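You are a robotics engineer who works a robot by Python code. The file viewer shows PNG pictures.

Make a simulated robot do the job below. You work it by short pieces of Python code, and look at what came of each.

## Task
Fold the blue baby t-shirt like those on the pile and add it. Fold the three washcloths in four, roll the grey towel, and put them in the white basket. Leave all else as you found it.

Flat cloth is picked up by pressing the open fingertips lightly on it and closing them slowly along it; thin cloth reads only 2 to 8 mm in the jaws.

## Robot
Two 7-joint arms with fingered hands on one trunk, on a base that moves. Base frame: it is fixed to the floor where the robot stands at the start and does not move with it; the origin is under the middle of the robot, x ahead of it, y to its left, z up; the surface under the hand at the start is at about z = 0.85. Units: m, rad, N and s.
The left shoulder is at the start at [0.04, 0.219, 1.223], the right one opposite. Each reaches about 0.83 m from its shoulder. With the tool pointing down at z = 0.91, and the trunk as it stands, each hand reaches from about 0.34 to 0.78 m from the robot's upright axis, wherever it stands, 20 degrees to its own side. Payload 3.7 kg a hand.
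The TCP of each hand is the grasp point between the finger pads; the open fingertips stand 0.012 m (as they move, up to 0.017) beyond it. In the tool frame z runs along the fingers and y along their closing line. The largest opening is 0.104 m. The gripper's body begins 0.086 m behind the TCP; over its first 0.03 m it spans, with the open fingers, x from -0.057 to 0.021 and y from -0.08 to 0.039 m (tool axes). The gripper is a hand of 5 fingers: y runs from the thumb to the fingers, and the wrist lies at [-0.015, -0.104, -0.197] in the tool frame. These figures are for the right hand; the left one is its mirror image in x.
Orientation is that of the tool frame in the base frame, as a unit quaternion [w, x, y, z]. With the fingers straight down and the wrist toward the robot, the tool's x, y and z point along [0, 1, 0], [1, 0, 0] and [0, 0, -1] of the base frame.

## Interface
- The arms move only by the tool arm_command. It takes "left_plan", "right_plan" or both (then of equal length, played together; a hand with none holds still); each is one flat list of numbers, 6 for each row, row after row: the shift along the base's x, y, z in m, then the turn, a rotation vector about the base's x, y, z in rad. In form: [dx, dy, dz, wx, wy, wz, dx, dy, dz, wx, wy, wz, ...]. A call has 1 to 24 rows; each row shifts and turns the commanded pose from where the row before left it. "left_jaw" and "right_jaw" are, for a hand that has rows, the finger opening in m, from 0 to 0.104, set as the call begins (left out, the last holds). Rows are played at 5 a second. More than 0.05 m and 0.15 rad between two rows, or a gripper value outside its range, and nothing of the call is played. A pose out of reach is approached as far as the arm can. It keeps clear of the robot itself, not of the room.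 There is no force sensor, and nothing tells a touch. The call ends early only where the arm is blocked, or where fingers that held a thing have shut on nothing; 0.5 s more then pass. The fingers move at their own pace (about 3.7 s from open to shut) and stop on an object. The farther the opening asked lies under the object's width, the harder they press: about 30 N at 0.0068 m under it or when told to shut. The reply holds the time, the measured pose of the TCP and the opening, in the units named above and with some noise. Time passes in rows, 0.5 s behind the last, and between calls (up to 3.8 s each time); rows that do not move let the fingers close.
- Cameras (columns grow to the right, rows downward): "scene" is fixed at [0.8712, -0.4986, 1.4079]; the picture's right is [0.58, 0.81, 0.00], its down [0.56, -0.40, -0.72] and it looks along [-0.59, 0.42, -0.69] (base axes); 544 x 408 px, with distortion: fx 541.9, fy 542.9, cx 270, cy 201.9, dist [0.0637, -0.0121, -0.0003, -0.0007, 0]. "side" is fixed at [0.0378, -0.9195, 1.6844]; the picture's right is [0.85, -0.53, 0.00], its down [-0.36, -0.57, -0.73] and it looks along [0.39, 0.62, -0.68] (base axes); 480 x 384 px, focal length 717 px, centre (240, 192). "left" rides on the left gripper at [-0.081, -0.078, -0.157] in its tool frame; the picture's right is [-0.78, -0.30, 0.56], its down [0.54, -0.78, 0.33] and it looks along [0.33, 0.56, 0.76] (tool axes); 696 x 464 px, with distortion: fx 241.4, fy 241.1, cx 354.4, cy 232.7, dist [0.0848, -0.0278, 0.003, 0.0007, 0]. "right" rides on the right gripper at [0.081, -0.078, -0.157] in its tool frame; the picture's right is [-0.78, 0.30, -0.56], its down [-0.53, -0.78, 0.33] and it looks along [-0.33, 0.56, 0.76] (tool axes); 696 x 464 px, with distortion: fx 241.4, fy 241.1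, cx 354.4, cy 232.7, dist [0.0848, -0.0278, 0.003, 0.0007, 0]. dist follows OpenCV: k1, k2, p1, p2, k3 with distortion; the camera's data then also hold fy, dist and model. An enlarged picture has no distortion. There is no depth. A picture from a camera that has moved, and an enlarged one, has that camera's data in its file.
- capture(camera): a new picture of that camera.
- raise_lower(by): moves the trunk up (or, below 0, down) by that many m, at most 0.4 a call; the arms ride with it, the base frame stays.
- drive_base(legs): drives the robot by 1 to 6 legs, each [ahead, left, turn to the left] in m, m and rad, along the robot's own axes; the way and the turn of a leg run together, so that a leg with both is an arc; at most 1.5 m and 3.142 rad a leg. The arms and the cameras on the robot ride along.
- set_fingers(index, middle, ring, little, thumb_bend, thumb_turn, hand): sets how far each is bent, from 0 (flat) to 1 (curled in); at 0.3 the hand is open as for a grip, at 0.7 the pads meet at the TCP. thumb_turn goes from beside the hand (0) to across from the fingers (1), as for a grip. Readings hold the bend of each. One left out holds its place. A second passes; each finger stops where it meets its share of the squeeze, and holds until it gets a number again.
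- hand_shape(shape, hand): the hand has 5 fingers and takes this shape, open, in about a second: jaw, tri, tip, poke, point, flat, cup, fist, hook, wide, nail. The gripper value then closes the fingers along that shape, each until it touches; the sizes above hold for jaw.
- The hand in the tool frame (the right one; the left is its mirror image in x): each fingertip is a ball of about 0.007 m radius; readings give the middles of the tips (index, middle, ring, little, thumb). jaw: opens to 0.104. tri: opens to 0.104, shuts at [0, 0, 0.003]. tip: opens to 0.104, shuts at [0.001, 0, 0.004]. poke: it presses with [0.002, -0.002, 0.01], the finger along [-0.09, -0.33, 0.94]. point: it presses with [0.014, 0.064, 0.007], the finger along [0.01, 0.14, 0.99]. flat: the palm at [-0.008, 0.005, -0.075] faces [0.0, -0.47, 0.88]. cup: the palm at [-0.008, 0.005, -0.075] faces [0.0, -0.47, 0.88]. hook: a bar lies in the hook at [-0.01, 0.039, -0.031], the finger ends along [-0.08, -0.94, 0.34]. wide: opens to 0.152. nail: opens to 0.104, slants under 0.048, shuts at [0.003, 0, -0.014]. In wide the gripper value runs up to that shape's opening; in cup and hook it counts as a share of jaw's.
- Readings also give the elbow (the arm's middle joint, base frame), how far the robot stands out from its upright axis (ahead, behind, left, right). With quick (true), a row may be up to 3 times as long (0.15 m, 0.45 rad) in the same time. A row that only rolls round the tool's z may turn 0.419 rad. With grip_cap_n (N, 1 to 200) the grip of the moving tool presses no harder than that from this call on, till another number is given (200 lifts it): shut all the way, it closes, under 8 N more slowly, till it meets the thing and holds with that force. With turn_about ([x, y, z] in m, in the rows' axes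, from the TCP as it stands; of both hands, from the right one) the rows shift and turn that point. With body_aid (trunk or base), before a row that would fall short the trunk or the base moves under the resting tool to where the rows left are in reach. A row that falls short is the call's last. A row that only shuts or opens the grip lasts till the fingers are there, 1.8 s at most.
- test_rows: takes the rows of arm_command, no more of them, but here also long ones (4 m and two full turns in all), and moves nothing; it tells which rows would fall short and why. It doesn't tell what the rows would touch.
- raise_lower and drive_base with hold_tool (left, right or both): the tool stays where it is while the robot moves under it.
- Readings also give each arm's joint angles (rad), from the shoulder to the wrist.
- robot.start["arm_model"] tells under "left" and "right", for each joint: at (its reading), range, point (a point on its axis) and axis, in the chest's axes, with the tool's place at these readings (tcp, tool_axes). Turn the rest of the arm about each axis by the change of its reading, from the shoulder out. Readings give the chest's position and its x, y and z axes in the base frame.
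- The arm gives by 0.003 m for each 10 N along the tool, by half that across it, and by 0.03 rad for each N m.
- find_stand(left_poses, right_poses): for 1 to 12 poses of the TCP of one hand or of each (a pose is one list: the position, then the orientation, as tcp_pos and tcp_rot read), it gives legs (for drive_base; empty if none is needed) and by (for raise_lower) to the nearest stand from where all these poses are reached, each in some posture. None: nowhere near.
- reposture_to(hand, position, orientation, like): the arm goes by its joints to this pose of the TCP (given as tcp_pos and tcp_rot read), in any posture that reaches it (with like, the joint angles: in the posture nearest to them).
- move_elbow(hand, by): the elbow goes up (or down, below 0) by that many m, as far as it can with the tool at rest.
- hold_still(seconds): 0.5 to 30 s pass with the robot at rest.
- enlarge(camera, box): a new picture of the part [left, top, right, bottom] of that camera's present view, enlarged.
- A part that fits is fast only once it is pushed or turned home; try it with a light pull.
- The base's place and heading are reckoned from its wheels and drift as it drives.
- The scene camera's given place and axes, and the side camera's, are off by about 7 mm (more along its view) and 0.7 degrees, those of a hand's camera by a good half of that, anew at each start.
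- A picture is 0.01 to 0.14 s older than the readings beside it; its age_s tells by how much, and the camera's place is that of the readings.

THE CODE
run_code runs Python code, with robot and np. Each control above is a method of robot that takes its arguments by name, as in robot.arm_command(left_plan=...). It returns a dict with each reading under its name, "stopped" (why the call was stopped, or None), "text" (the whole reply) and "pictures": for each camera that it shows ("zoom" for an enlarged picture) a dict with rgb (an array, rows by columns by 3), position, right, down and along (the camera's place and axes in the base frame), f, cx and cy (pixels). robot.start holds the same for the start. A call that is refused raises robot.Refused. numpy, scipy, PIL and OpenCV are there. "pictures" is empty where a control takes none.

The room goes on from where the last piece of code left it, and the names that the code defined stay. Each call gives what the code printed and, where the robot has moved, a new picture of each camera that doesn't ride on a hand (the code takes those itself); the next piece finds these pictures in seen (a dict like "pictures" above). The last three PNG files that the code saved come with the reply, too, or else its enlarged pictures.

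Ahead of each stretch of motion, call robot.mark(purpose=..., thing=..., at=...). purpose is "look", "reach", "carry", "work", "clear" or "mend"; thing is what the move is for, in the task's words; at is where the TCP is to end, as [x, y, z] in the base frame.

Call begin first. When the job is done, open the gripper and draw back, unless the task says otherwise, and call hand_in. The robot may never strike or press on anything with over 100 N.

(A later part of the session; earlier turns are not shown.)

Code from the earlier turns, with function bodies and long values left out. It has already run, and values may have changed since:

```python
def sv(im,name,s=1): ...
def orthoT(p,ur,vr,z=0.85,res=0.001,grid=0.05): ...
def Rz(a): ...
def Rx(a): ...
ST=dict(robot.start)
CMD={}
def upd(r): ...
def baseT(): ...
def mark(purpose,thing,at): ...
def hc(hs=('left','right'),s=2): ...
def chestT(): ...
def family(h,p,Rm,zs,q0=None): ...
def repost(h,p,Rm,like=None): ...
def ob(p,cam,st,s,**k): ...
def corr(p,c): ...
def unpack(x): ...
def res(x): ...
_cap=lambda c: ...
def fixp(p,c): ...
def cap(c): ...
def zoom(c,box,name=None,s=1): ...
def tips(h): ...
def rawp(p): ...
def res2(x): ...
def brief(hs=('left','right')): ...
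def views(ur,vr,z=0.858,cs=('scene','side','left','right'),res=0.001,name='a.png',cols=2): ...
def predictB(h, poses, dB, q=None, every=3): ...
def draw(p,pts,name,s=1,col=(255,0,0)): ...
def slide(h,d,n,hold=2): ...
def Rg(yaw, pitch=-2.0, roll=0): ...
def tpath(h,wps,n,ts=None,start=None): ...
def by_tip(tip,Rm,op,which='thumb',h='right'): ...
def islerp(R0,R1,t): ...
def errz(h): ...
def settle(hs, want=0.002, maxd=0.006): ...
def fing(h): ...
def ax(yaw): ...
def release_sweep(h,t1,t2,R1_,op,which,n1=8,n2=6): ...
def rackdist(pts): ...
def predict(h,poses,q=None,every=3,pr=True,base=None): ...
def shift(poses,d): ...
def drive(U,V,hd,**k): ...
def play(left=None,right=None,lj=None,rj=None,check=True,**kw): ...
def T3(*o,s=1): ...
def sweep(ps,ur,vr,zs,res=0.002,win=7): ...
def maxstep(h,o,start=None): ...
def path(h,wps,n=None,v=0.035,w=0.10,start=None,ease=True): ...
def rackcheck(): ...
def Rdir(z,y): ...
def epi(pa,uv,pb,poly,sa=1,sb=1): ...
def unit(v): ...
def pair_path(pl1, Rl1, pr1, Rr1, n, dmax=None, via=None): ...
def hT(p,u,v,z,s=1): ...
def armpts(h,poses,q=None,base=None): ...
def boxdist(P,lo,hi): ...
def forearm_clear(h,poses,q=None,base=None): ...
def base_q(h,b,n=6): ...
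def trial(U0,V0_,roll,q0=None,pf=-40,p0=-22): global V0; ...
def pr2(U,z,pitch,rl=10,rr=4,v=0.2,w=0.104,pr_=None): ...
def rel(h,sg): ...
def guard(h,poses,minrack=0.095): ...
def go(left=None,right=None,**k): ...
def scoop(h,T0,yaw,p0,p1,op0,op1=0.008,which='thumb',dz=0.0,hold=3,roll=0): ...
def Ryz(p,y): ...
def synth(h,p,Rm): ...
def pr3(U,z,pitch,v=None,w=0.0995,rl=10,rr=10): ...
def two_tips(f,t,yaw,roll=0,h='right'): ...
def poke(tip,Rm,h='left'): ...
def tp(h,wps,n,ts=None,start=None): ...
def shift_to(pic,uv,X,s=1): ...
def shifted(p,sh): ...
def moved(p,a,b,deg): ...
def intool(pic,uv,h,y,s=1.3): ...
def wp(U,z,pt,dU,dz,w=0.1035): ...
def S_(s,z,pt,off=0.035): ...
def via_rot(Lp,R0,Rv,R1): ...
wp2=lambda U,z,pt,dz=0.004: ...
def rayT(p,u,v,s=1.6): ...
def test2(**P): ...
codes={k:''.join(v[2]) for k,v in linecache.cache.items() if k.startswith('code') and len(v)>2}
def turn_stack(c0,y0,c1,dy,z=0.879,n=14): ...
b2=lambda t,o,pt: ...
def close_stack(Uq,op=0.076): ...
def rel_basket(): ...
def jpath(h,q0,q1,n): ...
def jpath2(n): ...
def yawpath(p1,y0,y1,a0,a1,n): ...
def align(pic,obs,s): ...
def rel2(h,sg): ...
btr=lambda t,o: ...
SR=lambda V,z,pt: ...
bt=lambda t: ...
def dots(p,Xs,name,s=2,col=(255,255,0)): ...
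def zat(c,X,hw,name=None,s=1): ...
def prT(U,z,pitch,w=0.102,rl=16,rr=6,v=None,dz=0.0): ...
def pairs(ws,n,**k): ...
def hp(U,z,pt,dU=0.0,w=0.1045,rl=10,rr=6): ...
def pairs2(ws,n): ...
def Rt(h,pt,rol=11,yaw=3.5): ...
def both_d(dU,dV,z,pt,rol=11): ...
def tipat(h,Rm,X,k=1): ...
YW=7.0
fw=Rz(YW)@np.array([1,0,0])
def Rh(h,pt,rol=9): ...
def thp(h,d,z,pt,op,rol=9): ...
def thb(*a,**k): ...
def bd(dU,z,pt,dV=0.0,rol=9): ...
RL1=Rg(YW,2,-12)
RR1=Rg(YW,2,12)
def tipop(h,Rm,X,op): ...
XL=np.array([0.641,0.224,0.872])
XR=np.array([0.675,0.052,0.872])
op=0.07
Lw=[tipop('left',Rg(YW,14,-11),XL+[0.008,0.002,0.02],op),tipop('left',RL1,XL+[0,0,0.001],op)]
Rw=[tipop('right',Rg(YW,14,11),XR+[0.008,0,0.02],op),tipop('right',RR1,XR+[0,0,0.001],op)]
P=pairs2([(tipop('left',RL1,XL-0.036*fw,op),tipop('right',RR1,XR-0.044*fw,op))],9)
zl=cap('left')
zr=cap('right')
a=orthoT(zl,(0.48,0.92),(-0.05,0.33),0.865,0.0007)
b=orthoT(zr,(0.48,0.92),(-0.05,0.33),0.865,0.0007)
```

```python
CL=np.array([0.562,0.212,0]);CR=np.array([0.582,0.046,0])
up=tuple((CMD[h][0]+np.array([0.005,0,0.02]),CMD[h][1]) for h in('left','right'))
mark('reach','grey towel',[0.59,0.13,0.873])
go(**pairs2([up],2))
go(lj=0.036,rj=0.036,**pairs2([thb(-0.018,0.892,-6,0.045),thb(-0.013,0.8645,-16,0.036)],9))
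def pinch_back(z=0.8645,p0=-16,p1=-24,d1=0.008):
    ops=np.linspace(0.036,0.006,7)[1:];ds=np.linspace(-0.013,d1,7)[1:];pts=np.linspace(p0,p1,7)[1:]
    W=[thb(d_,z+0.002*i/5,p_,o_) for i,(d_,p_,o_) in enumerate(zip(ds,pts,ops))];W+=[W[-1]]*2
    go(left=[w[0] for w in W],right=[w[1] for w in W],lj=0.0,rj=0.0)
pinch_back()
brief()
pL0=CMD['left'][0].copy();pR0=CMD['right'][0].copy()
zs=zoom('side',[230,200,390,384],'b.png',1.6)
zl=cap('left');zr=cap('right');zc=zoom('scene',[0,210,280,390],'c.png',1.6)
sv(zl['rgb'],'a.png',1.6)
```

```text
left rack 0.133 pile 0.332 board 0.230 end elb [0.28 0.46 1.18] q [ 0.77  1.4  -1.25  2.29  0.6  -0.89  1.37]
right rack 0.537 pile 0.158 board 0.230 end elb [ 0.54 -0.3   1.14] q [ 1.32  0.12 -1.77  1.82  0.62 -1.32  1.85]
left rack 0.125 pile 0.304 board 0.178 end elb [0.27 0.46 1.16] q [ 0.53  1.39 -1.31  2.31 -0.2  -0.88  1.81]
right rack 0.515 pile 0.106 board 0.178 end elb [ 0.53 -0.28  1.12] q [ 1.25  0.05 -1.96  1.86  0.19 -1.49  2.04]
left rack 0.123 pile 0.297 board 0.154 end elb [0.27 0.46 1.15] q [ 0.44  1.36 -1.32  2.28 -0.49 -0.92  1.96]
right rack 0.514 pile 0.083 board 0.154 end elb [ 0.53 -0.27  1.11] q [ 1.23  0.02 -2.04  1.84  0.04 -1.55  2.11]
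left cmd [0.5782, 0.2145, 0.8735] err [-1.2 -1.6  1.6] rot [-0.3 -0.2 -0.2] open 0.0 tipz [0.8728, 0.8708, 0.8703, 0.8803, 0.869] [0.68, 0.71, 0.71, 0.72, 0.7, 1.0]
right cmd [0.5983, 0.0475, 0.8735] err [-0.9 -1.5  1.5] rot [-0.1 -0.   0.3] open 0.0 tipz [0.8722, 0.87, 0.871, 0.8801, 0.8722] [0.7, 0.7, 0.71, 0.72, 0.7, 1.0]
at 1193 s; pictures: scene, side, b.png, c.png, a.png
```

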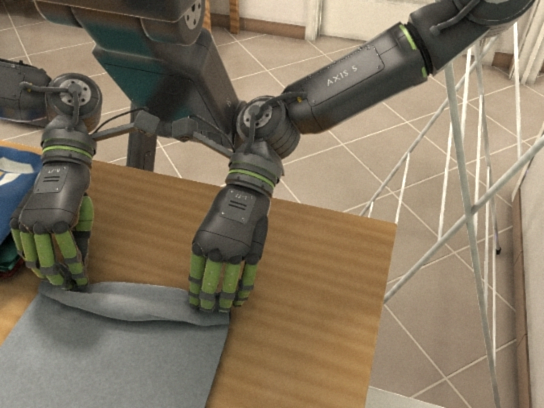

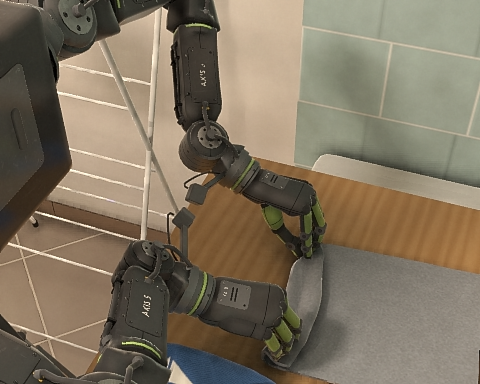

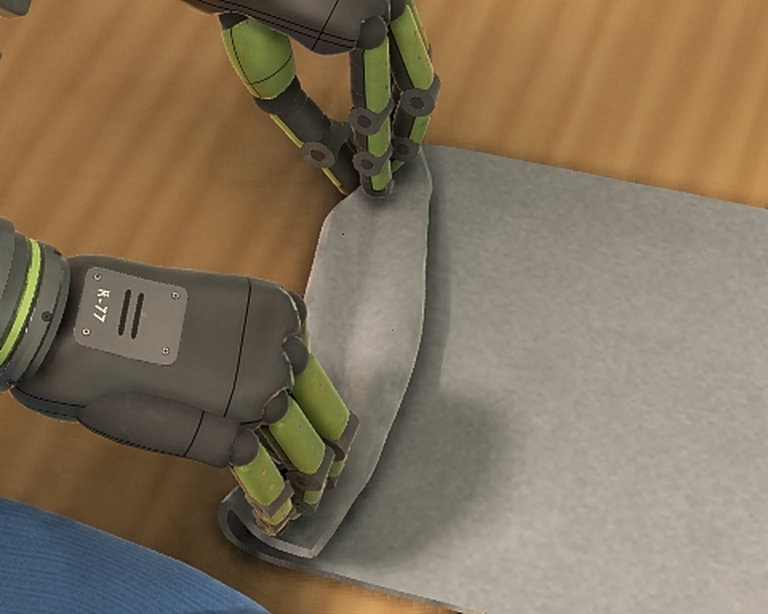

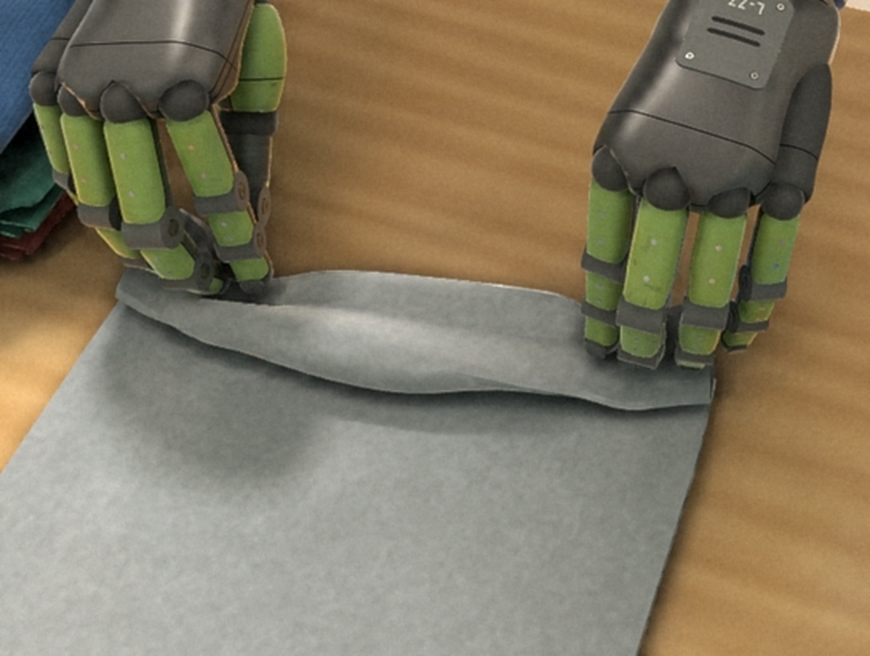

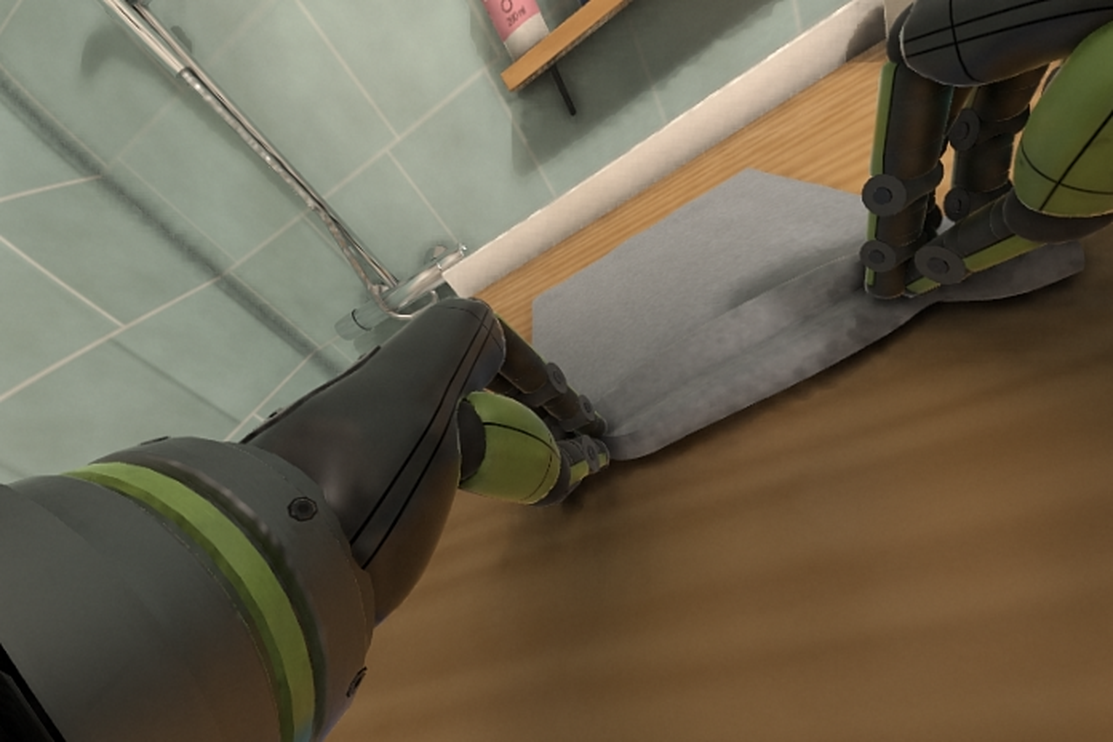

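```python
mark('work','grey towel',[0.645,0.135,0.895])
go(**pairs2([bd(-0.004,0.884,-18,0.001),bd(-0.008,0.897,-6,0.003)],5))
brief()
zs=zoom('side',[230,200,390,384],'b.png',1.6)
zl=cap('left');zr=cap('right');zc=zoom('scene',[0,210,280,390],'c.png',1.6)
sv(zl['rgb'],'a.png',1.6)
```

```text
left rack 0.124 pile 0.299 board 0.161 end elb [0.27 0.46 1.18] q [ 0.73  1.43 -1.32  2.33  0.28 -0.88  1.53]
right rack 0.513 pile 0.090 board 0.161 end elb [ 0.54 -0.3   1.14] q [ 1.3   0.1  -1.83  1.88  0.45 -1.43  1.92]
left cmd [0.5703, 0.2165, 0.897] err [-0.3 -0.8  0.2] rot [-0.1  0.  -0.1] open 0.0 tipz [0.8935, 0.892, 0.8916, 0.9027, 0.8938] [0.68, 0.71, 0.72, 0.72, 0.7, 1.0]
right cmd [0.5904, 0.0436, 0.897] err [-0.1 -2.   0.2] rot [ 0.  -0.2  0.2] open 0.0 tipz [0.895, 0.8902, 0.893, 0.9025, 0.8958] [0.7, 0.69, 0.72, 0.72, 0.7, 1.0]
at 1195 s; pictures: scene, side, b.png, c.png, a.png
```

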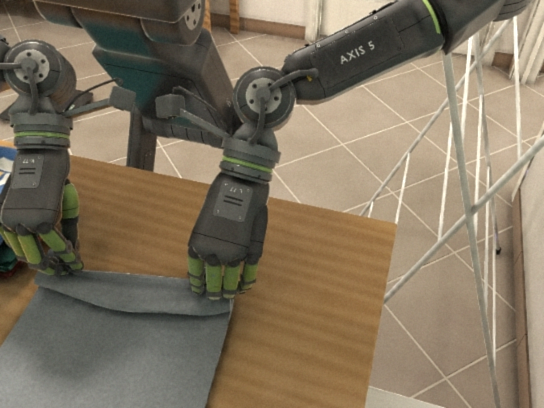

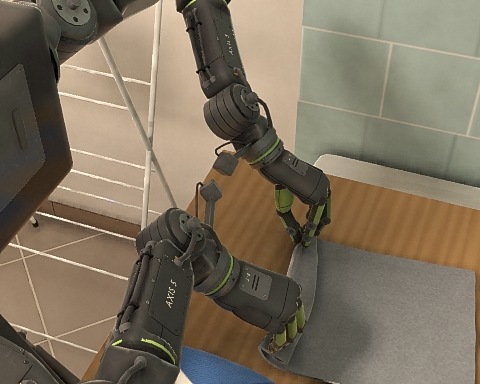

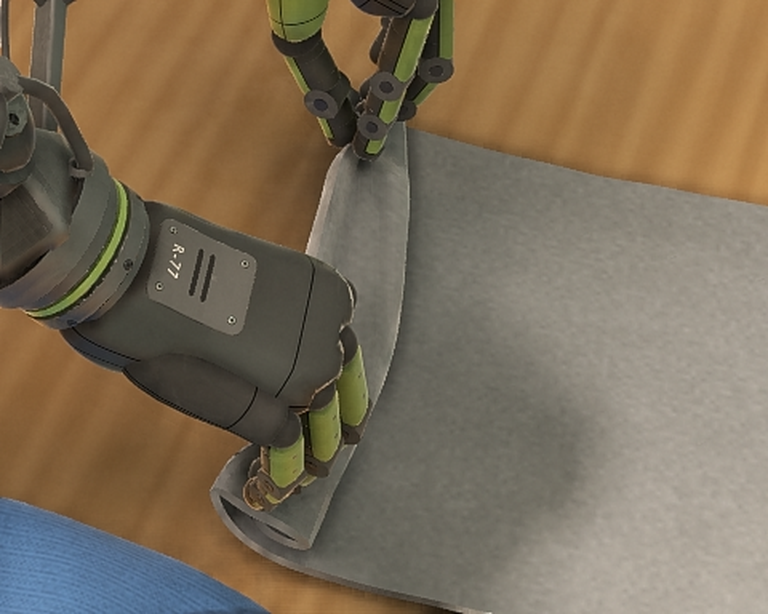

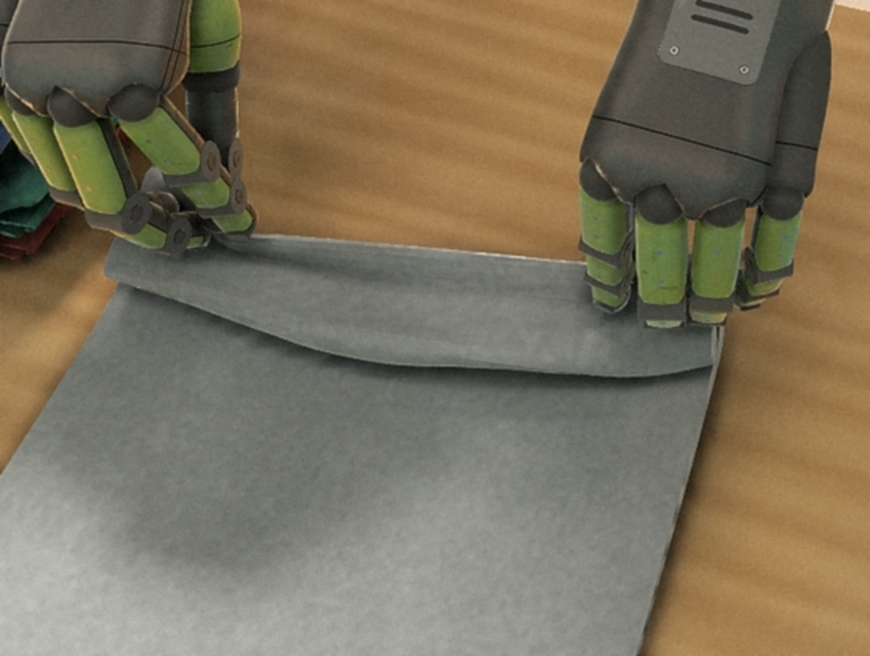

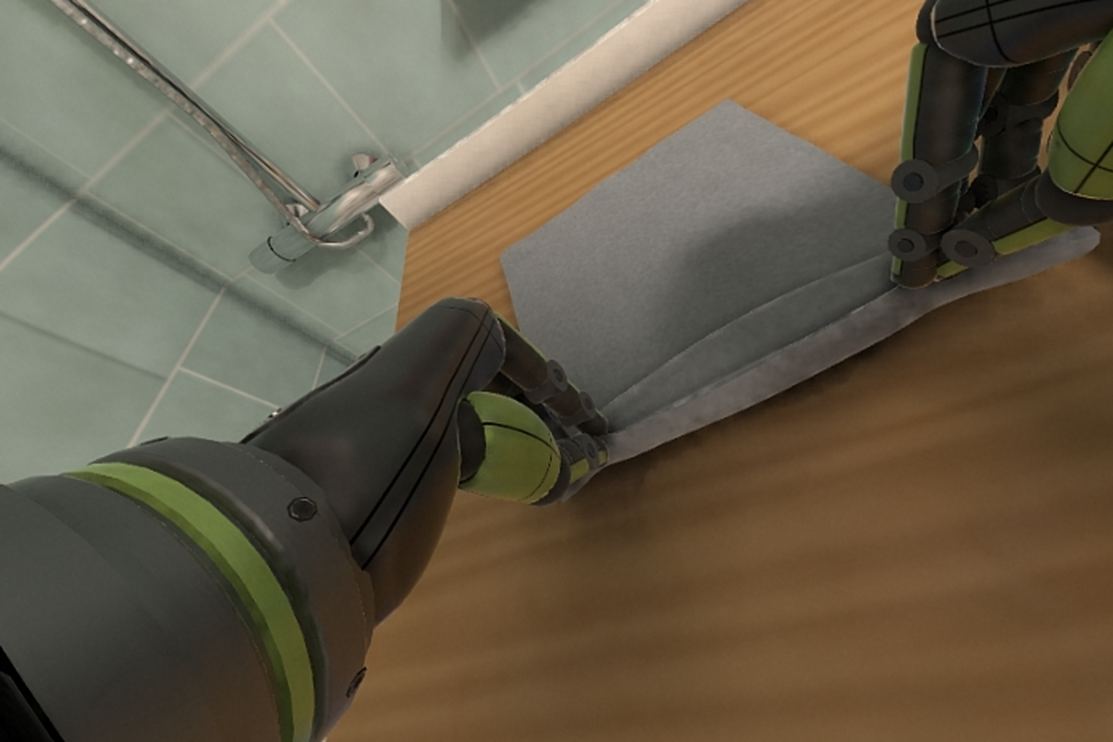

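```python
P=pairs2([bd(0.008,0.910,10,0.004),bd(0.030,0.911,28,0.004),bd(0.052,0.901,44,0.004)],11)
print(test2(**P)[:200])
go(**P)
brief()
zs=zoom('side',[260,320,340,384],'b.png',1.4)
zl=cap('left');zr=cap('right');zc=zoom('scene',[0,210,280,390],'c.png',1.6)
sv(np.hstack([zl['rgb'],zr['rgb']]),'a.png',1.2)
```

```text
every row is in reach
left rack 0.129 pile 0.334 board 0.234 end elb [0.41 0.39 1.14] q [ 1.11  0.92 -1.24  1.44  1.47 -1.52  0.69]
right rack 0.525 pile 0.162 board 0.234 end elb [ 0.53 -0.22  1.14] q [ 1.29 -0.16 -1.45  0.8   1.43 -1.47  0.93]
left cmd [0.6298, 0.2248, 0.901] err [-0.5 -1.6  0.6] rot [ 0.   0.1 -0.2] open 0.0 tipz [0.8952, 0.8974, 0.8977, 0.905, 0.9054] [0.68, 0.72, 0.72, 0.72, 0.71, 1.0]
right cmd [0.6499, 0.0499, 0.901] err [ 0.  -0.5  0.2] rot [0.3 0.  0. ] open 0.0 tipz [0.8982, 0.8913, 0.8978, 0.9047, 0.8994] [0.71, 0.68, 0.72, 0.72, 0.7, 1.0]
at 1197 s; pictures: scene, side, b.png, c.png, a.png
```

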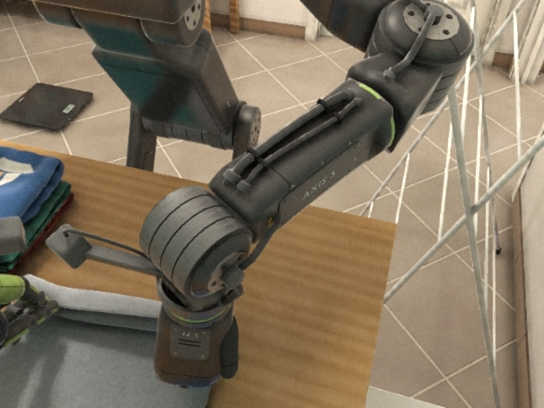

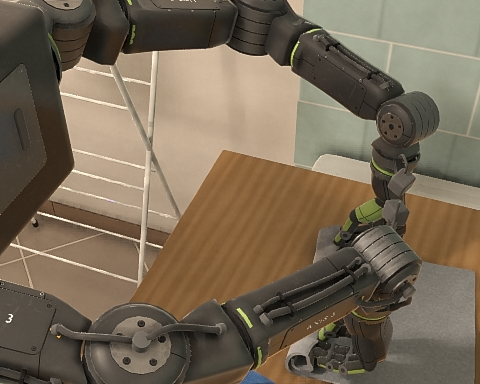

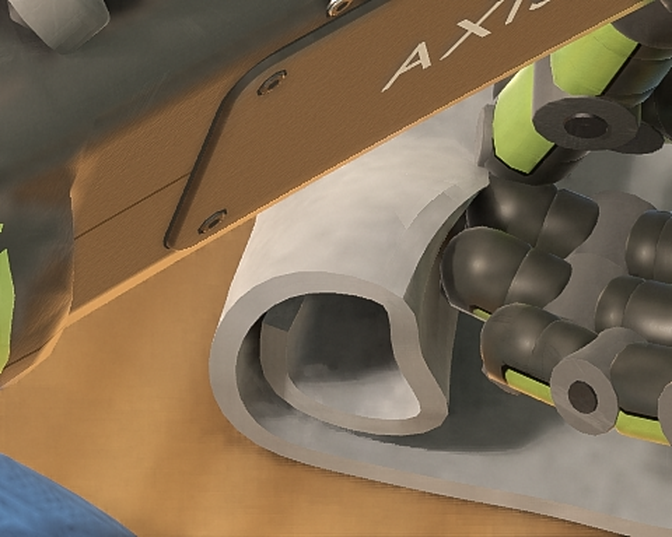

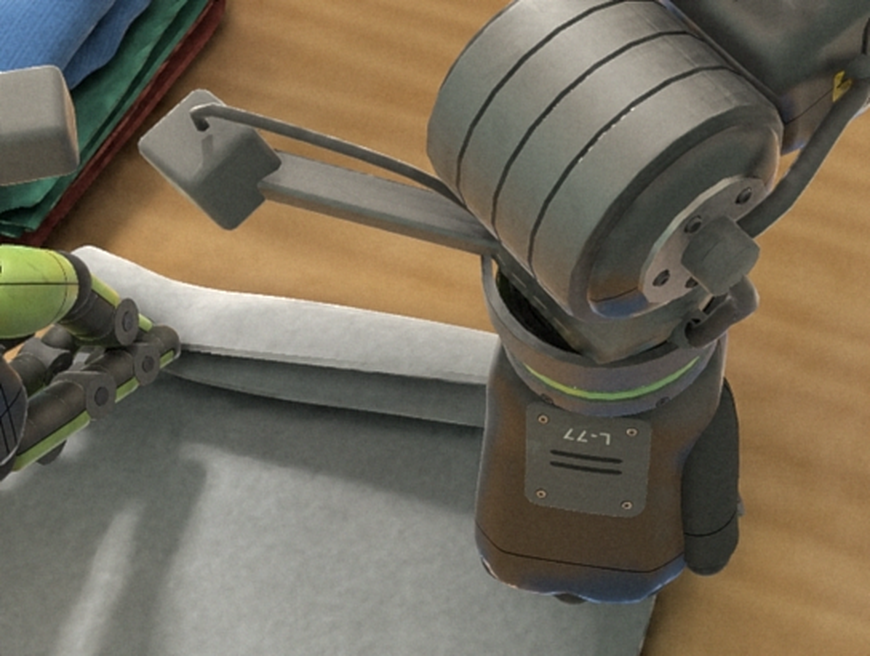

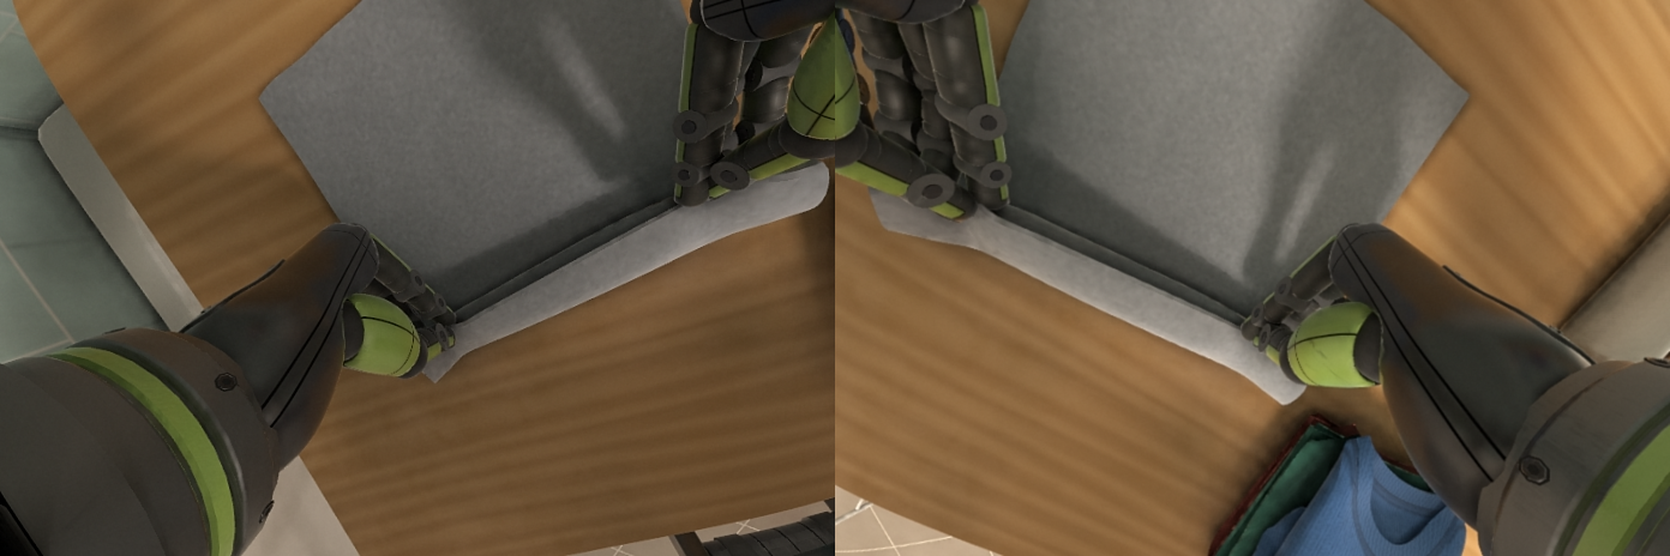

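```python
P=pairs2([bd(0.068,0.896,45,0.003),bd(0.080,0.891,45,0.002)],6)
print(test2(**P)[:200])
go(**P)
zs=zoom('side',[270,320,350,384],'a.png',1.4)
mark('clear','grey towel',[0.68,0.14,0.92])
go(lj=0.016,rj=0.016,**pairs2([bd(0.081,0.8935,45,0.001)],3))
go(**pairs2([bd(0.091,0.90,42,0.001),bd(0.098,0.922,30,0.001)],6))
brief()
zs=zoom('side',[270,320,350,384],'b.png',1.4)
zl=cap('left');zr=cap('right')
a=orthoT(zl,(0.52,0.92),(-0.05,0.33),0.866,0.0007);b=orthoT(zr,(0.52,0.92),(-0.05,0.33),0.866,0.0007)
sv(np.hstack([a,b]),'c.png')
```

```text
every row is in reach
left rack 0.201 pile 0.376 board 0.248 end elb [0.44 0.37 1.14] q [ 1.14  0.83 -1.26  1.27  1.47 -1.53  0.61]
right rack 0.600 pile 0.196 board 0.248 end elb [ 0.52 -0.16  1.15] q [ 1.31 -0.34 -1.46  0.36  1.48 -1.45  0.68]
left rack 0.206 pile 0.378 board 0.249 end elb [0.44 0.37 1.14] q [ 1.15  0.83 -1.26  1.27  1.47 -1.53  0.61]
right rack 0.598 pile 0.197 board 0.249 end elb [ 0.52 -0.16  1.16] q [ 1.32 -0.36 -1.45  0.34  1.48 -1.45  0.67]
left rack 0.198 pile 0.380 board 0.251 end elb [0.41 0.4  1.15] q [ 1.15  0.96 -1.22  1.52  1.35 -1.38  0.72]
right rack 0.597 pile 0.200 board 0.251 end elb [ 0.54 -0.23  1.17] q [ 1.37 -0.12 -1.52  0.9   1.35 -1.32  1.01]
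left cmd [0.6755, 0.2274, 0.922] err [-0.6 -0.6  0.4] rot [ 0.1 -0.2 -0.2] open 0.018 tipz [0.9123, 0.9103, 0.9107, 0.9186, 0.9277] [0.64, 0.64, 0.63, 0.64, 0.63, 1.0]
right cmd [0.6956, 0.0585, 0.922] err [-0.6 -2.  -0.3] rot [ 0.  -0.1 -0.1] open 0.0141 tipz [0.9115, 0.9095, 0.9099, 0.9179, 0.9274] [0.64, 0.64, 0.64, 0.64, 0.64, 1.0]
at 1202 s; pictures: scene, side, a.png, b.png, c.png
```

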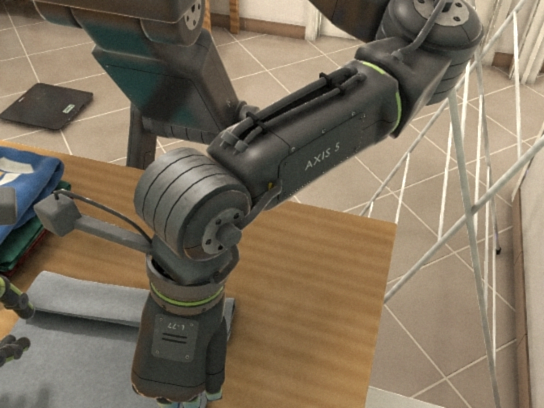

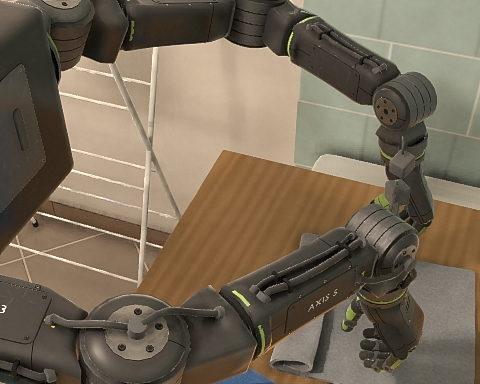

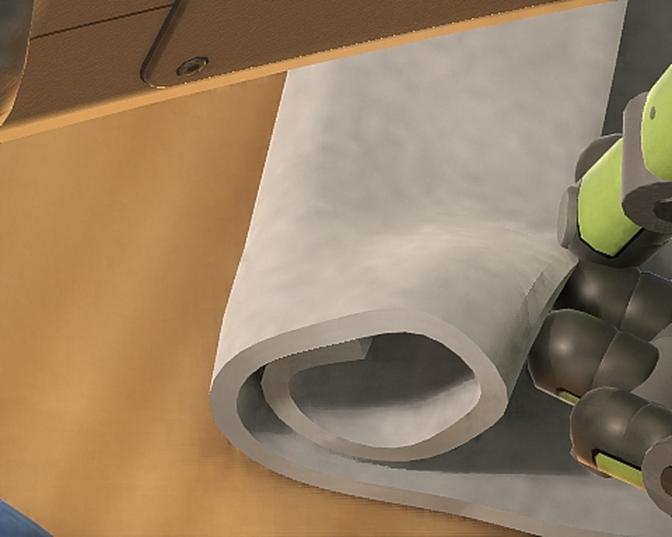

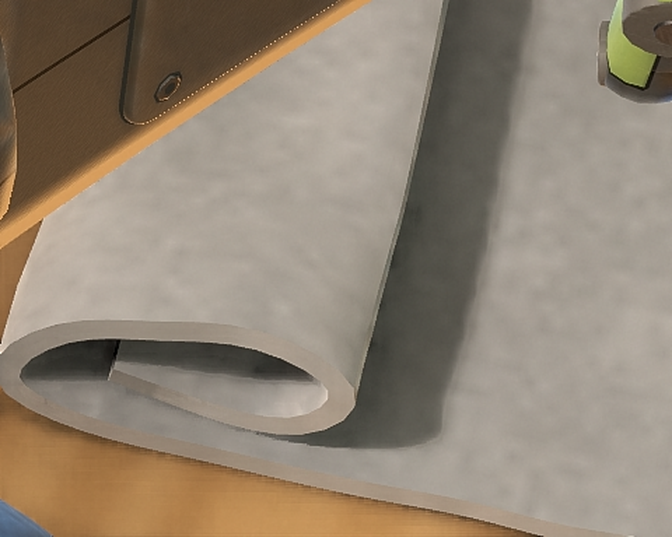

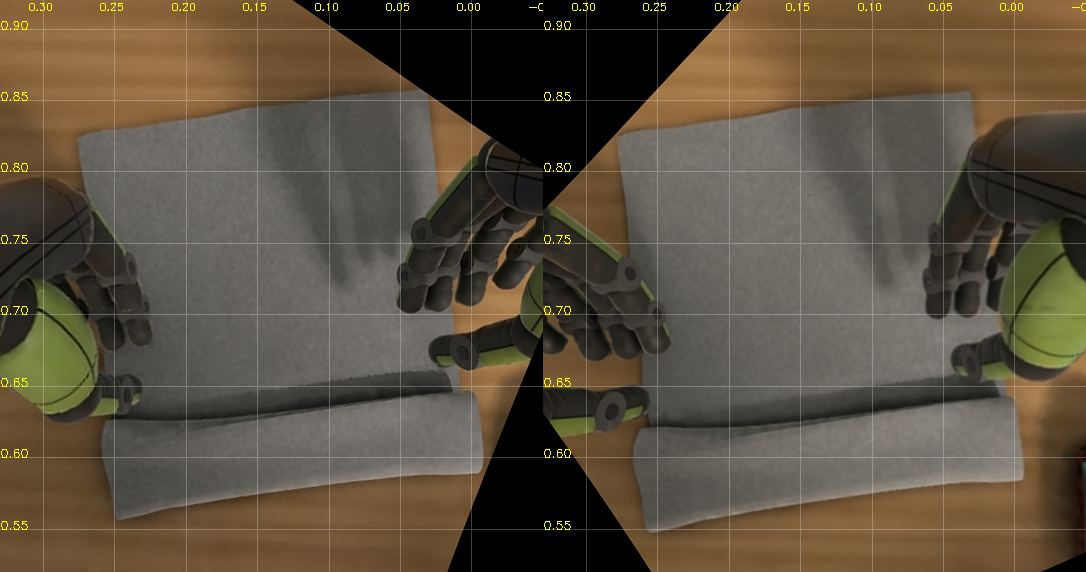

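```python
print(type(codes),len(codes))
import linecache
allc={k:''.join(v[2]) for k,v in linecache.cache.items() if k.startswith('code') and len(v)==4}
for k,v in allc.items():
    if 'hand_shape' in v or 'set_fingers' in v: print(k,[l for l in v.split('\n') if 'hand_shape' in l or 'set_fingers' in l][:3])
AL=np.array([0,0.88,0.47]);NM=np.array([0,-0.47,0.88])
def flatpose(h,X,along,slope,yaw,tilt=0):
    # X: world point on the hand's underside, 'along' m ahead of the palm point
    sx=1 if h=='right' else -1
    Rm=Rz(yaw)@Rx(tilt)@Rg(0,-28+slope,0)
    return (np.array(X,float)-Rm@(np.array([-0.012*sx,0.005,-0.075])+along*AL+0.004*NM),Rm)
for sl in (8,14):
  for h,V,yw in(('left',0.205,-18),('right',0.07,4)):
    a=flatpose(h,(0.63 if h=='left' else 0.645,V,0.886),0.105,sl,yw);b=flatpose(h,(0.735 if h=='left' else 0.75,V+0.012,0.892),0.0,sl-4,yw)
    c=flatpose(h,(0.84,V+0.02,0.896),0.0,sl-4,yw)
    P=tp(h,[(a[0]+[0,0,0.04],a[1]),a],14);P2=tp(h,[b,c],20,start=a)
    print(h,sl,test2(**{h:P+P2})[:160])
    for x in (a,b,c): print('   cam',(x[0]+x[1]@np.array([0.081*(1 if h=='right' else -1),-0.078,-0.157])).round(3),'wrist',(x[0]+x[1]@np.array([0.015*(-1 if h=='right' else 1),-0.104,-0.197])).round(3))
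    try: guard(h,P+P2)
    except Exception as e: print(e)
```

```text
<class 'dict'> 356
code22 ["upd(robot.hand_shape(shape='tip',hand='right'));print(ST['right_fingertips'])"]
code25 ["upd(robot.hand_shape(shape='jaw',hand='right'))"]
code202 ["upd(robot.hand_shape(shape='poke',hand='left'));brief()"]
code203 ["upd(robot.hand_shape(shape='jaw',hand='left'));brief()"]
code251 ["upd(robot.hand_shape(shape='poke',hand='right'))"]
code256 ["upd(robot.hand_shape(shape='jaw',hand='right'))"]
code513 ["    if 'hand_shape' in v or 'set_fingers' in v: print(k,[l for l in v.split('\\n') if 'hand_shape' in l or 'set_fingers' in l][:3])"]
left 8 every row is in reach
   cam [0.402 0.181 0.953] wrist [0.396 0.284 0.982]
   cam [0.603 0.162 0.937] wrist [0.594 0.266 0.963]
   cam [0.708 0.17  0.941] wrist [0.699 0.274 0.967]
left rack 0.110 pile 0.313 board 0.110 end elb [0.45 0.35 1.11] q [ 1.11  0.72 -1.65  1.04 -0.1  -0.04  1.57]
right 8 right hand would fall short: row 15, 16, 17, 18, 19 (row 15: the arm would meet the robot's body; short by 0.019 m and 0.0 rad; the last pose is in reach with t
   cam [0.43  0.148 0.953] wrist [0.399 0.05  0.982]
   cam [0.635 0.167 0.937] wrist [0.602 0.069 0.963]
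   cam [0.725 0.175 0.941] wrist [0.692 0.077 0.967]
right rack 0.438 pile 0.083 board 0.110 end elb [ 0.48 -0.15  1.08] q [ 1.06 -0.37 -1.57  0.43 -0.03 -0.71  1.57]
left 14 every row is in reach
   cam [0.41  0.179 0.975] wrist [0.407 0.281 1.007]
   cam [0.608 0.161 0.948] wrist [0.602 0.263 0.978]
   cam [0.713 0.169 0.952] wrist [0.707 0.271 0.982]
left rack 0.109 pile 0.313 board 0.125 end elb [0.47 0.34 1.14] q [ 1.28  0.69 -1.95  1.05  0.47 -0.04  1.21]
right 14 right hand would fall short: row 14, 15, 16, 17, 18 (row 14: the arm would meet the robot's body; short by 0.017 m and 0.0 rad; the last pose is in reach with t
   cam [0.438 0.149 0.975] wrist [0.41  0.051 1.007]
   cam [0.64  0.168 0.948] wrist [0.61  0.069 0.978]
   cam [0.73  0.176 0.952] wrist [0.7   0.077 0.982]
right rack 0.439 pile 0.094 board 0.125 end elb [ 0.49 -0.15  1.09] q [ 1.09 -0.37 -1.57  0.44  0.16 -0.72  1.43]
at 1202 s; pictures: scene, side
```

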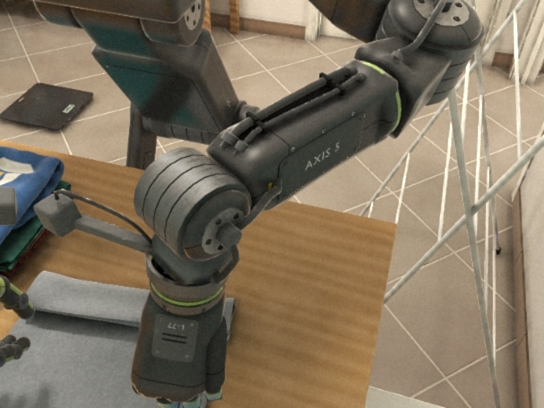

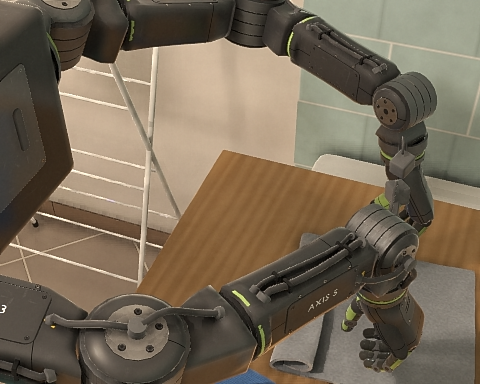

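```python
a=flatpose('left',(0.60,0.135,0.955),0.10,10,-2)
PL=tp('left',[(np.array([0.62,0.19,0.945]),Rg(4,5,-5)),a],15)
PR=tp('right',[(np.array([0.72,0.0,0.965]),Rg(25,10,10)),(np.array([0.77,-0.07,0.965]),Rg(58,-28,6))],15)
print(test2(left=PL,right=PR)[:200],len(PL),len(PR))
mark('reach','grey towel',a[0])
go(left=PL,right=PR,rj=0.075)
upd(robot.hand_shape(shape='flat',hand='left'))
brief()
ft=np.array(ST['left_fingertips']);print(ft);pm=np.array([0.008,0.005,-0.075]);print('along',(ft-pm)@AL,'below palm',(ft-pm)@NM)
zs=zoom('side',[150,150,420,384],'b.png',1.6)
zl=cap('left');zr=cap('right')
sv(zl['rgb'],'a.png',1.4);sv(zr['rgb'],'c.png',1.6)
```

```text
left hand would fall short: row 13, 14, 15 (row 13: joint 4 at its end (1 is at the shoulder); short by 0.018 m and 0.052 rad; the last pose is in reach with the trunk moved by -0.4 m; with body_aid t 15 15
left rack 0.157 pile 0.231 board 0.185 end elb [0.34 0.43 1.11] q [ 0.79  1.12 -1.72  2.48 -0.32 -1.35  1.67]
right rack 0.608 pile 0.183 board 0.235 end elb [ 0.49 -0.44  1.1 ] q [ 1.09  0.57 -1.25  1.41  1.78 -0.5  -0.58]
Traceback (most recent call last):
  File "code514", line 6, in <module>
    go(left=PL,right=PR,rj=0.075)
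    ~~^^^^^^^^^^^^^^^^^^^^^^^^^^^
  File "code123", line 10, in go
    return play(left=left,right=right,**k)
  File "code63", line 11, in play
    if not t.startswith('every row'): raise RuntimeError(t)
                                      ^^^^^^^^^^^^^^^^^^^^^
RuntimeError: left hand would fall short: row 13, 14, 15 (row 13: joint 4 at its end (1 is at the shoulder); short by 0.018 m and 0.052 rad; the last pose is in reach with the trunk moved by -0.4 m; with body_aid the robot looks for a place from which the rows are in reach)
at 1202 s; pictures: scene, side
```

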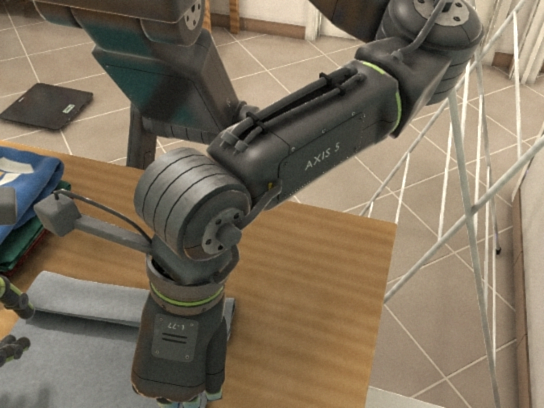

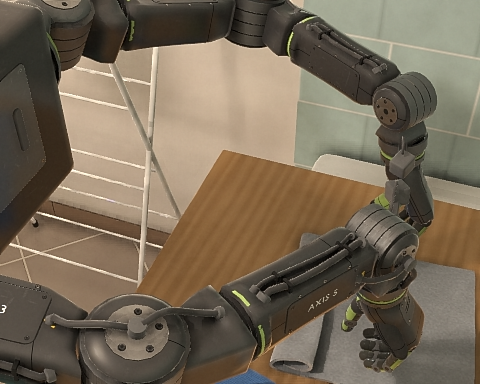

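```python
for yw,sl in [(-2,12),(-8,12),(-8,16)]:
    a=flatpose('left',(0.645,0.14,0.95),0.10,sl,yw)
    b=flatpose('left',(0.61,0.135,0.874),0.10,sl,yw)
    PL=tp('left',[(np.array([0.635,0.19,0.94]),Rg(2,6,-5)),a],15)
    P2=tp('left',[b],6,start=a)
    print(yw,sl,a[0],test2(left=PL+P2)[:160])
    try: guard('left',PL+P2)
    except Exception as e: print(e)
```

```text
-2 12 [0.564 0.131 0.901] every row is in reach
left rack 0.159 pile 0.210 board 0.133 end elb [0.31 0.42 1.07] q [ 0.48  1.07 -1.5   2.33 -0.4  -1.23  1.63]
-8 12 [0.563 0.139 0.901] every row is in reach
left rack 0.148 pile 0.232 board 0.133 end elb [0.29 0.43 1.09] q [ 0.46  1.15 -1.46  2.32 -0.41 -1.06  1.59]
-8 16 [0.56  0.14  0.907] every row is in reach
left rack 0.151 pile 0.234 board 0.149 end elb [0.3  0.43 1.1 ] q [ 0.51  1.16 -1.46  2.35 -0.26 -1.08  1.52]
at 1202 s; pictures: scene, side
```

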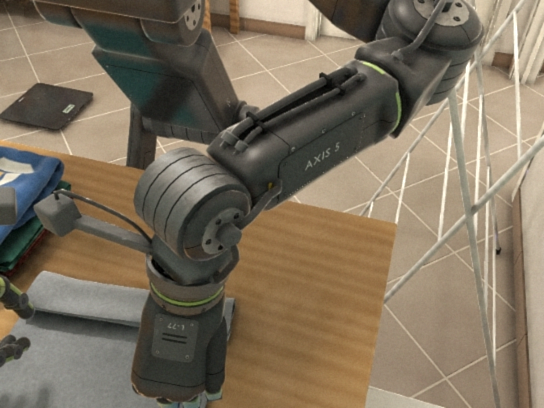

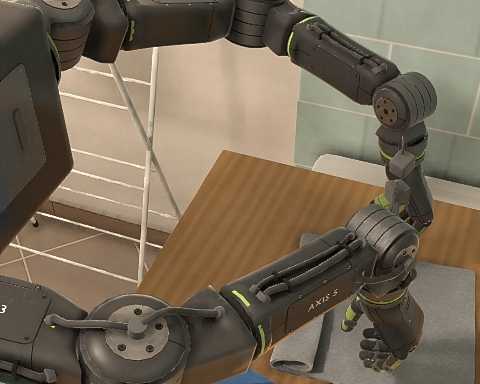

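```python
a=flatpose('left',(0.645,0.14,0.955),0.10,12,0)
PL=tp('left',[(np.array([0.635,0.19,0.94]),Rg(2,6,-5)),a],15)
PR=tp('right',[(np.array([0.72,0.0,0.965]),Rg(25,10,10)),(np.array([0.77,-0.07,0.965]),Rg(58,-28,6))],15)
print(test2(left=PL,right=PR)[:200],len(PL),len(PR))
mark('reach','grey towel',a[0])
go(left=PL,right=PR,rj=0.075)
upd(robot.hand_shape(shape='flat',hand='left'))
brief()
ft=np.array(ST['left_fingertips']);print(ft);pm=np.array([0.008,0.005,-0.075]);print('along',(ft-pm)@AL,'below palm',(ft-pm)@NM)
zs=zoom('side',[150,150,420,384],'b.png',1.6)
zl=cap('left');zr=cap('right')
sv(zl['rgb'],'a.png',1.4);sv(zr['rgb'],'c.png',1.6)
```

```text
every row is in reach 15 15
left rack 0.166 pile 0.236 board 0.214 end elb [0.33 0.42 1.1 ] q [ 0.68  1.1  -1.39  2.47 -0.08 -1.36  1.5 ]
right rack 0.608 pile 0.183 board 0.235 end elb [ 0.49 -0.44  1.1 ] q [ 1.09  0.57 -1.25  1.41  1.78 -0.5  -0.58]
left cmd [0.5642, 0.128, 0.9064] err [-0.2 -0.8  1. ] rot [-0.  -0.1 -0. ] open 0.096 tipz [0.9545, 0.9507, 0.9518, 0.9552, 0.9651] [0.02, 0.03, 0.04, 0.11, 0.34, 0.13]
right cmd [0.77, -0.07, 0.965] err [-0.3 -2.4 -0.3] rot [-0.  -0.1  0.2] open 0.0762 tipz [0.9832, 0.981, 0.9819, 0.9939, 0.9404] [0.41, 0.42, 0.41, 0.42, 0.4, 0.99]
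[[-0.011  0.094 -0.022]
 [ 0.011  0.102 -0.016]
 [ 0.032  0.093 -0.019]
 [ 0.056  0.069 -0.03 ]
 [-0.045  0.054 -0.044]]
along [0.103 0.113 0.104 0.077 0.057] below palm [0.005 0.007 0.008 0.01  0.004]
at 1207 s; pictures: scene, side, b.png, a.png, c.png
```

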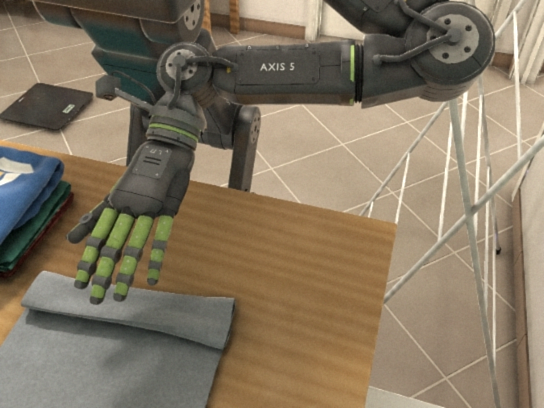

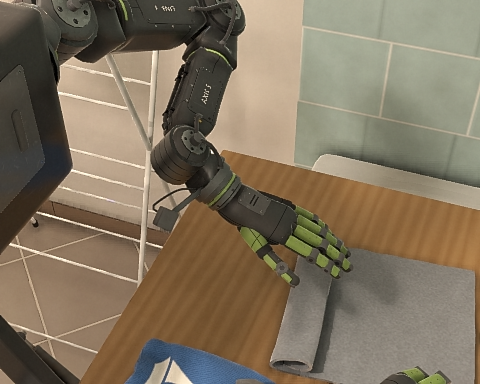

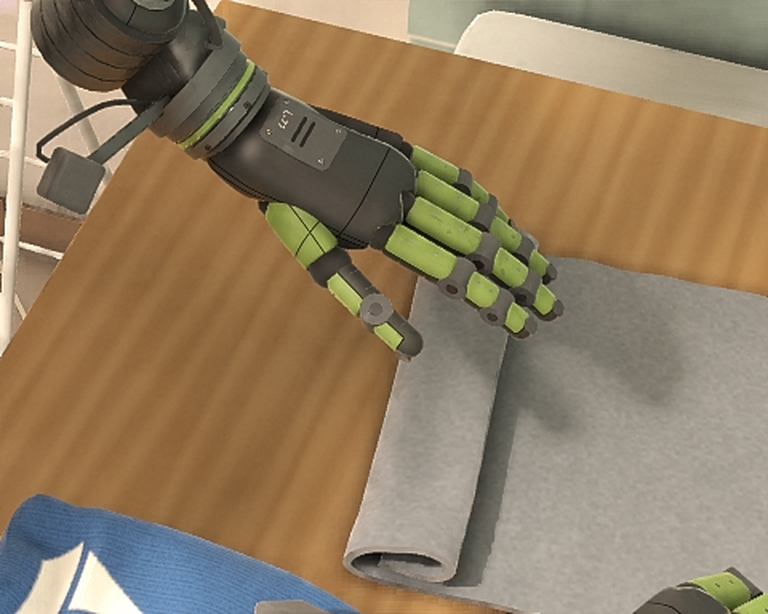

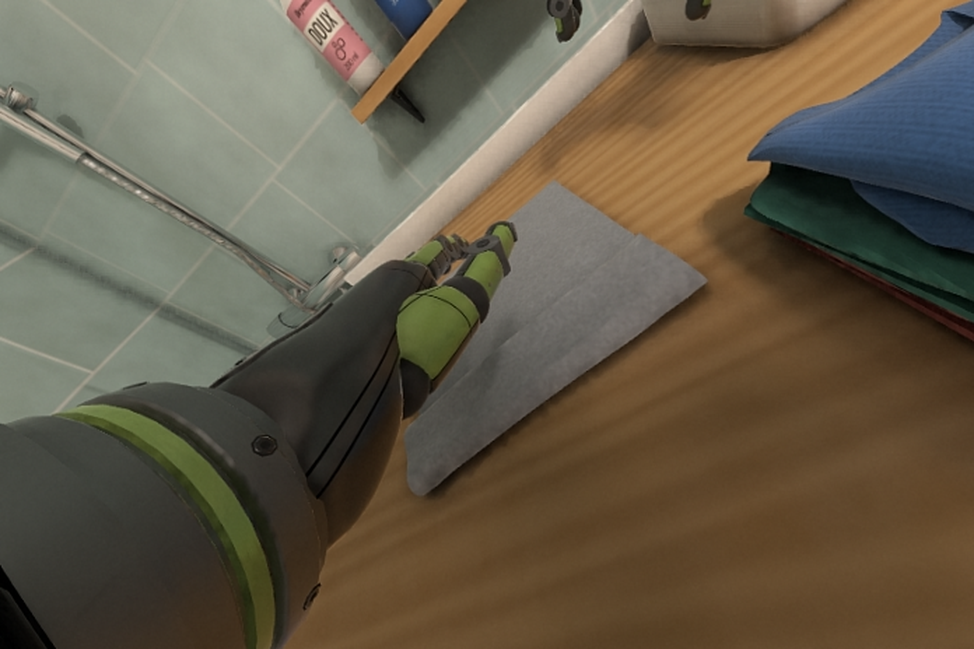

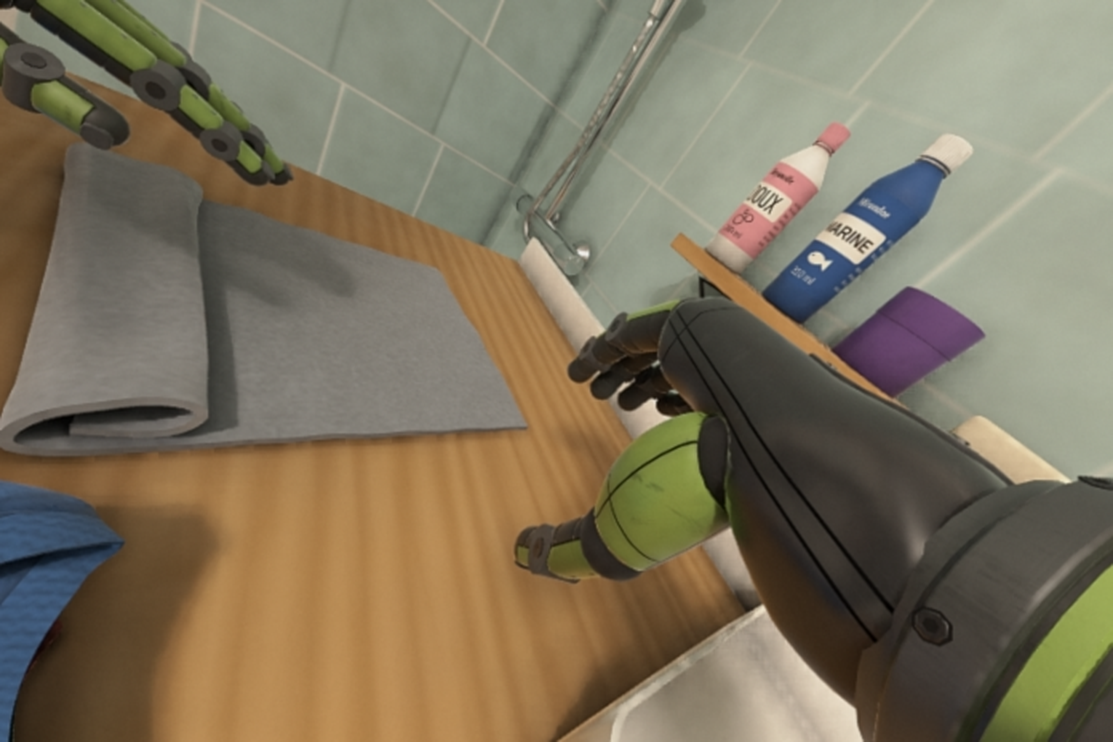

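```python
print('loop top');T3((zs,400,549),(zr,130,399),s=1.6)
print('front');T3((zs,455,572),(zr,208,412),s=1.6)
print('far corner',hT(zr,527,428,0.857,s=1.6))
def flatp(h,X,along,slope,yaw,tilt=0):
    sx=1 if h=='right' else -1
    Rm=Rz(yaw)@Rx(tilt)@Rg(0,-28+slope,0)
    return (np.array(X,float)-Rm@(np.array([-0.012*sx,0.005,-0.075])+along*AL+(0.002+0.012*along/0.105)*NM),Rm)
X0=np.array([0.606,0.137,0]);fw=Rz(6)@np.array([1,0,0])
def st(x,z,al,sl,yw=2): return flatp('left',X0+fw*x+[0,0,z],al,sl,yw)
P=tp('left',[st(0.004,0.90,0.102,10),st(0,0.873,0.102,8)],8)
P2=tp('left',[st(0.025,0.874,0.077,5)],8,start=P[-1])
print(test2(left=P+P2)[:200])
mark('work','grey towel',st(0.1,0.884,0.01,2)[0])
go(left=P)
zs=zoom('side',[230,240,400,384],'a.png',1.6)
go(left=P2)
brief(['left'])
zs=zoom('side',[230,240,400,384],'b.png',1.6)
zr=cap('right');zr=zoom('right',[0,60,340,300],'c.png',1.4)
```

```text
loop top
[ 0.622 -0.029  0.926] [0.0027, 0.0027]
front
[ 0.644 -0.006  0.892] [0.0055, 0.0055]
far corner [0.856 0.033 0.857]
every row is in reach
left rack 0.165 pile 0.199 board 0.125 end elb [0.31 0.41 1.06] q [ 0.48  1.02 -1.55  2.32 -0.51 -1.35  1.7 ]
left rack 0.166 pile 0.186 board 0.108 end elb [0.33 0.4  1.06] q [ 0.54  0.97 -1.51  2.18 -0.49 -1.25  1.72]
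left cmd [0.5805, 0.1258, 0.8206] err [-1.3 -0.7  0.4] rot [ 0.2  0.  -0.1] open 0.096 tipz [0.8813, 0.8803, 0.8816, 0.8833, 0.8856] [0.0, 0.0, 0.0, 0.0, 0.71, 0.0]
at 1210 s; pictures: scene, side, a.png, b.png, c.png
```

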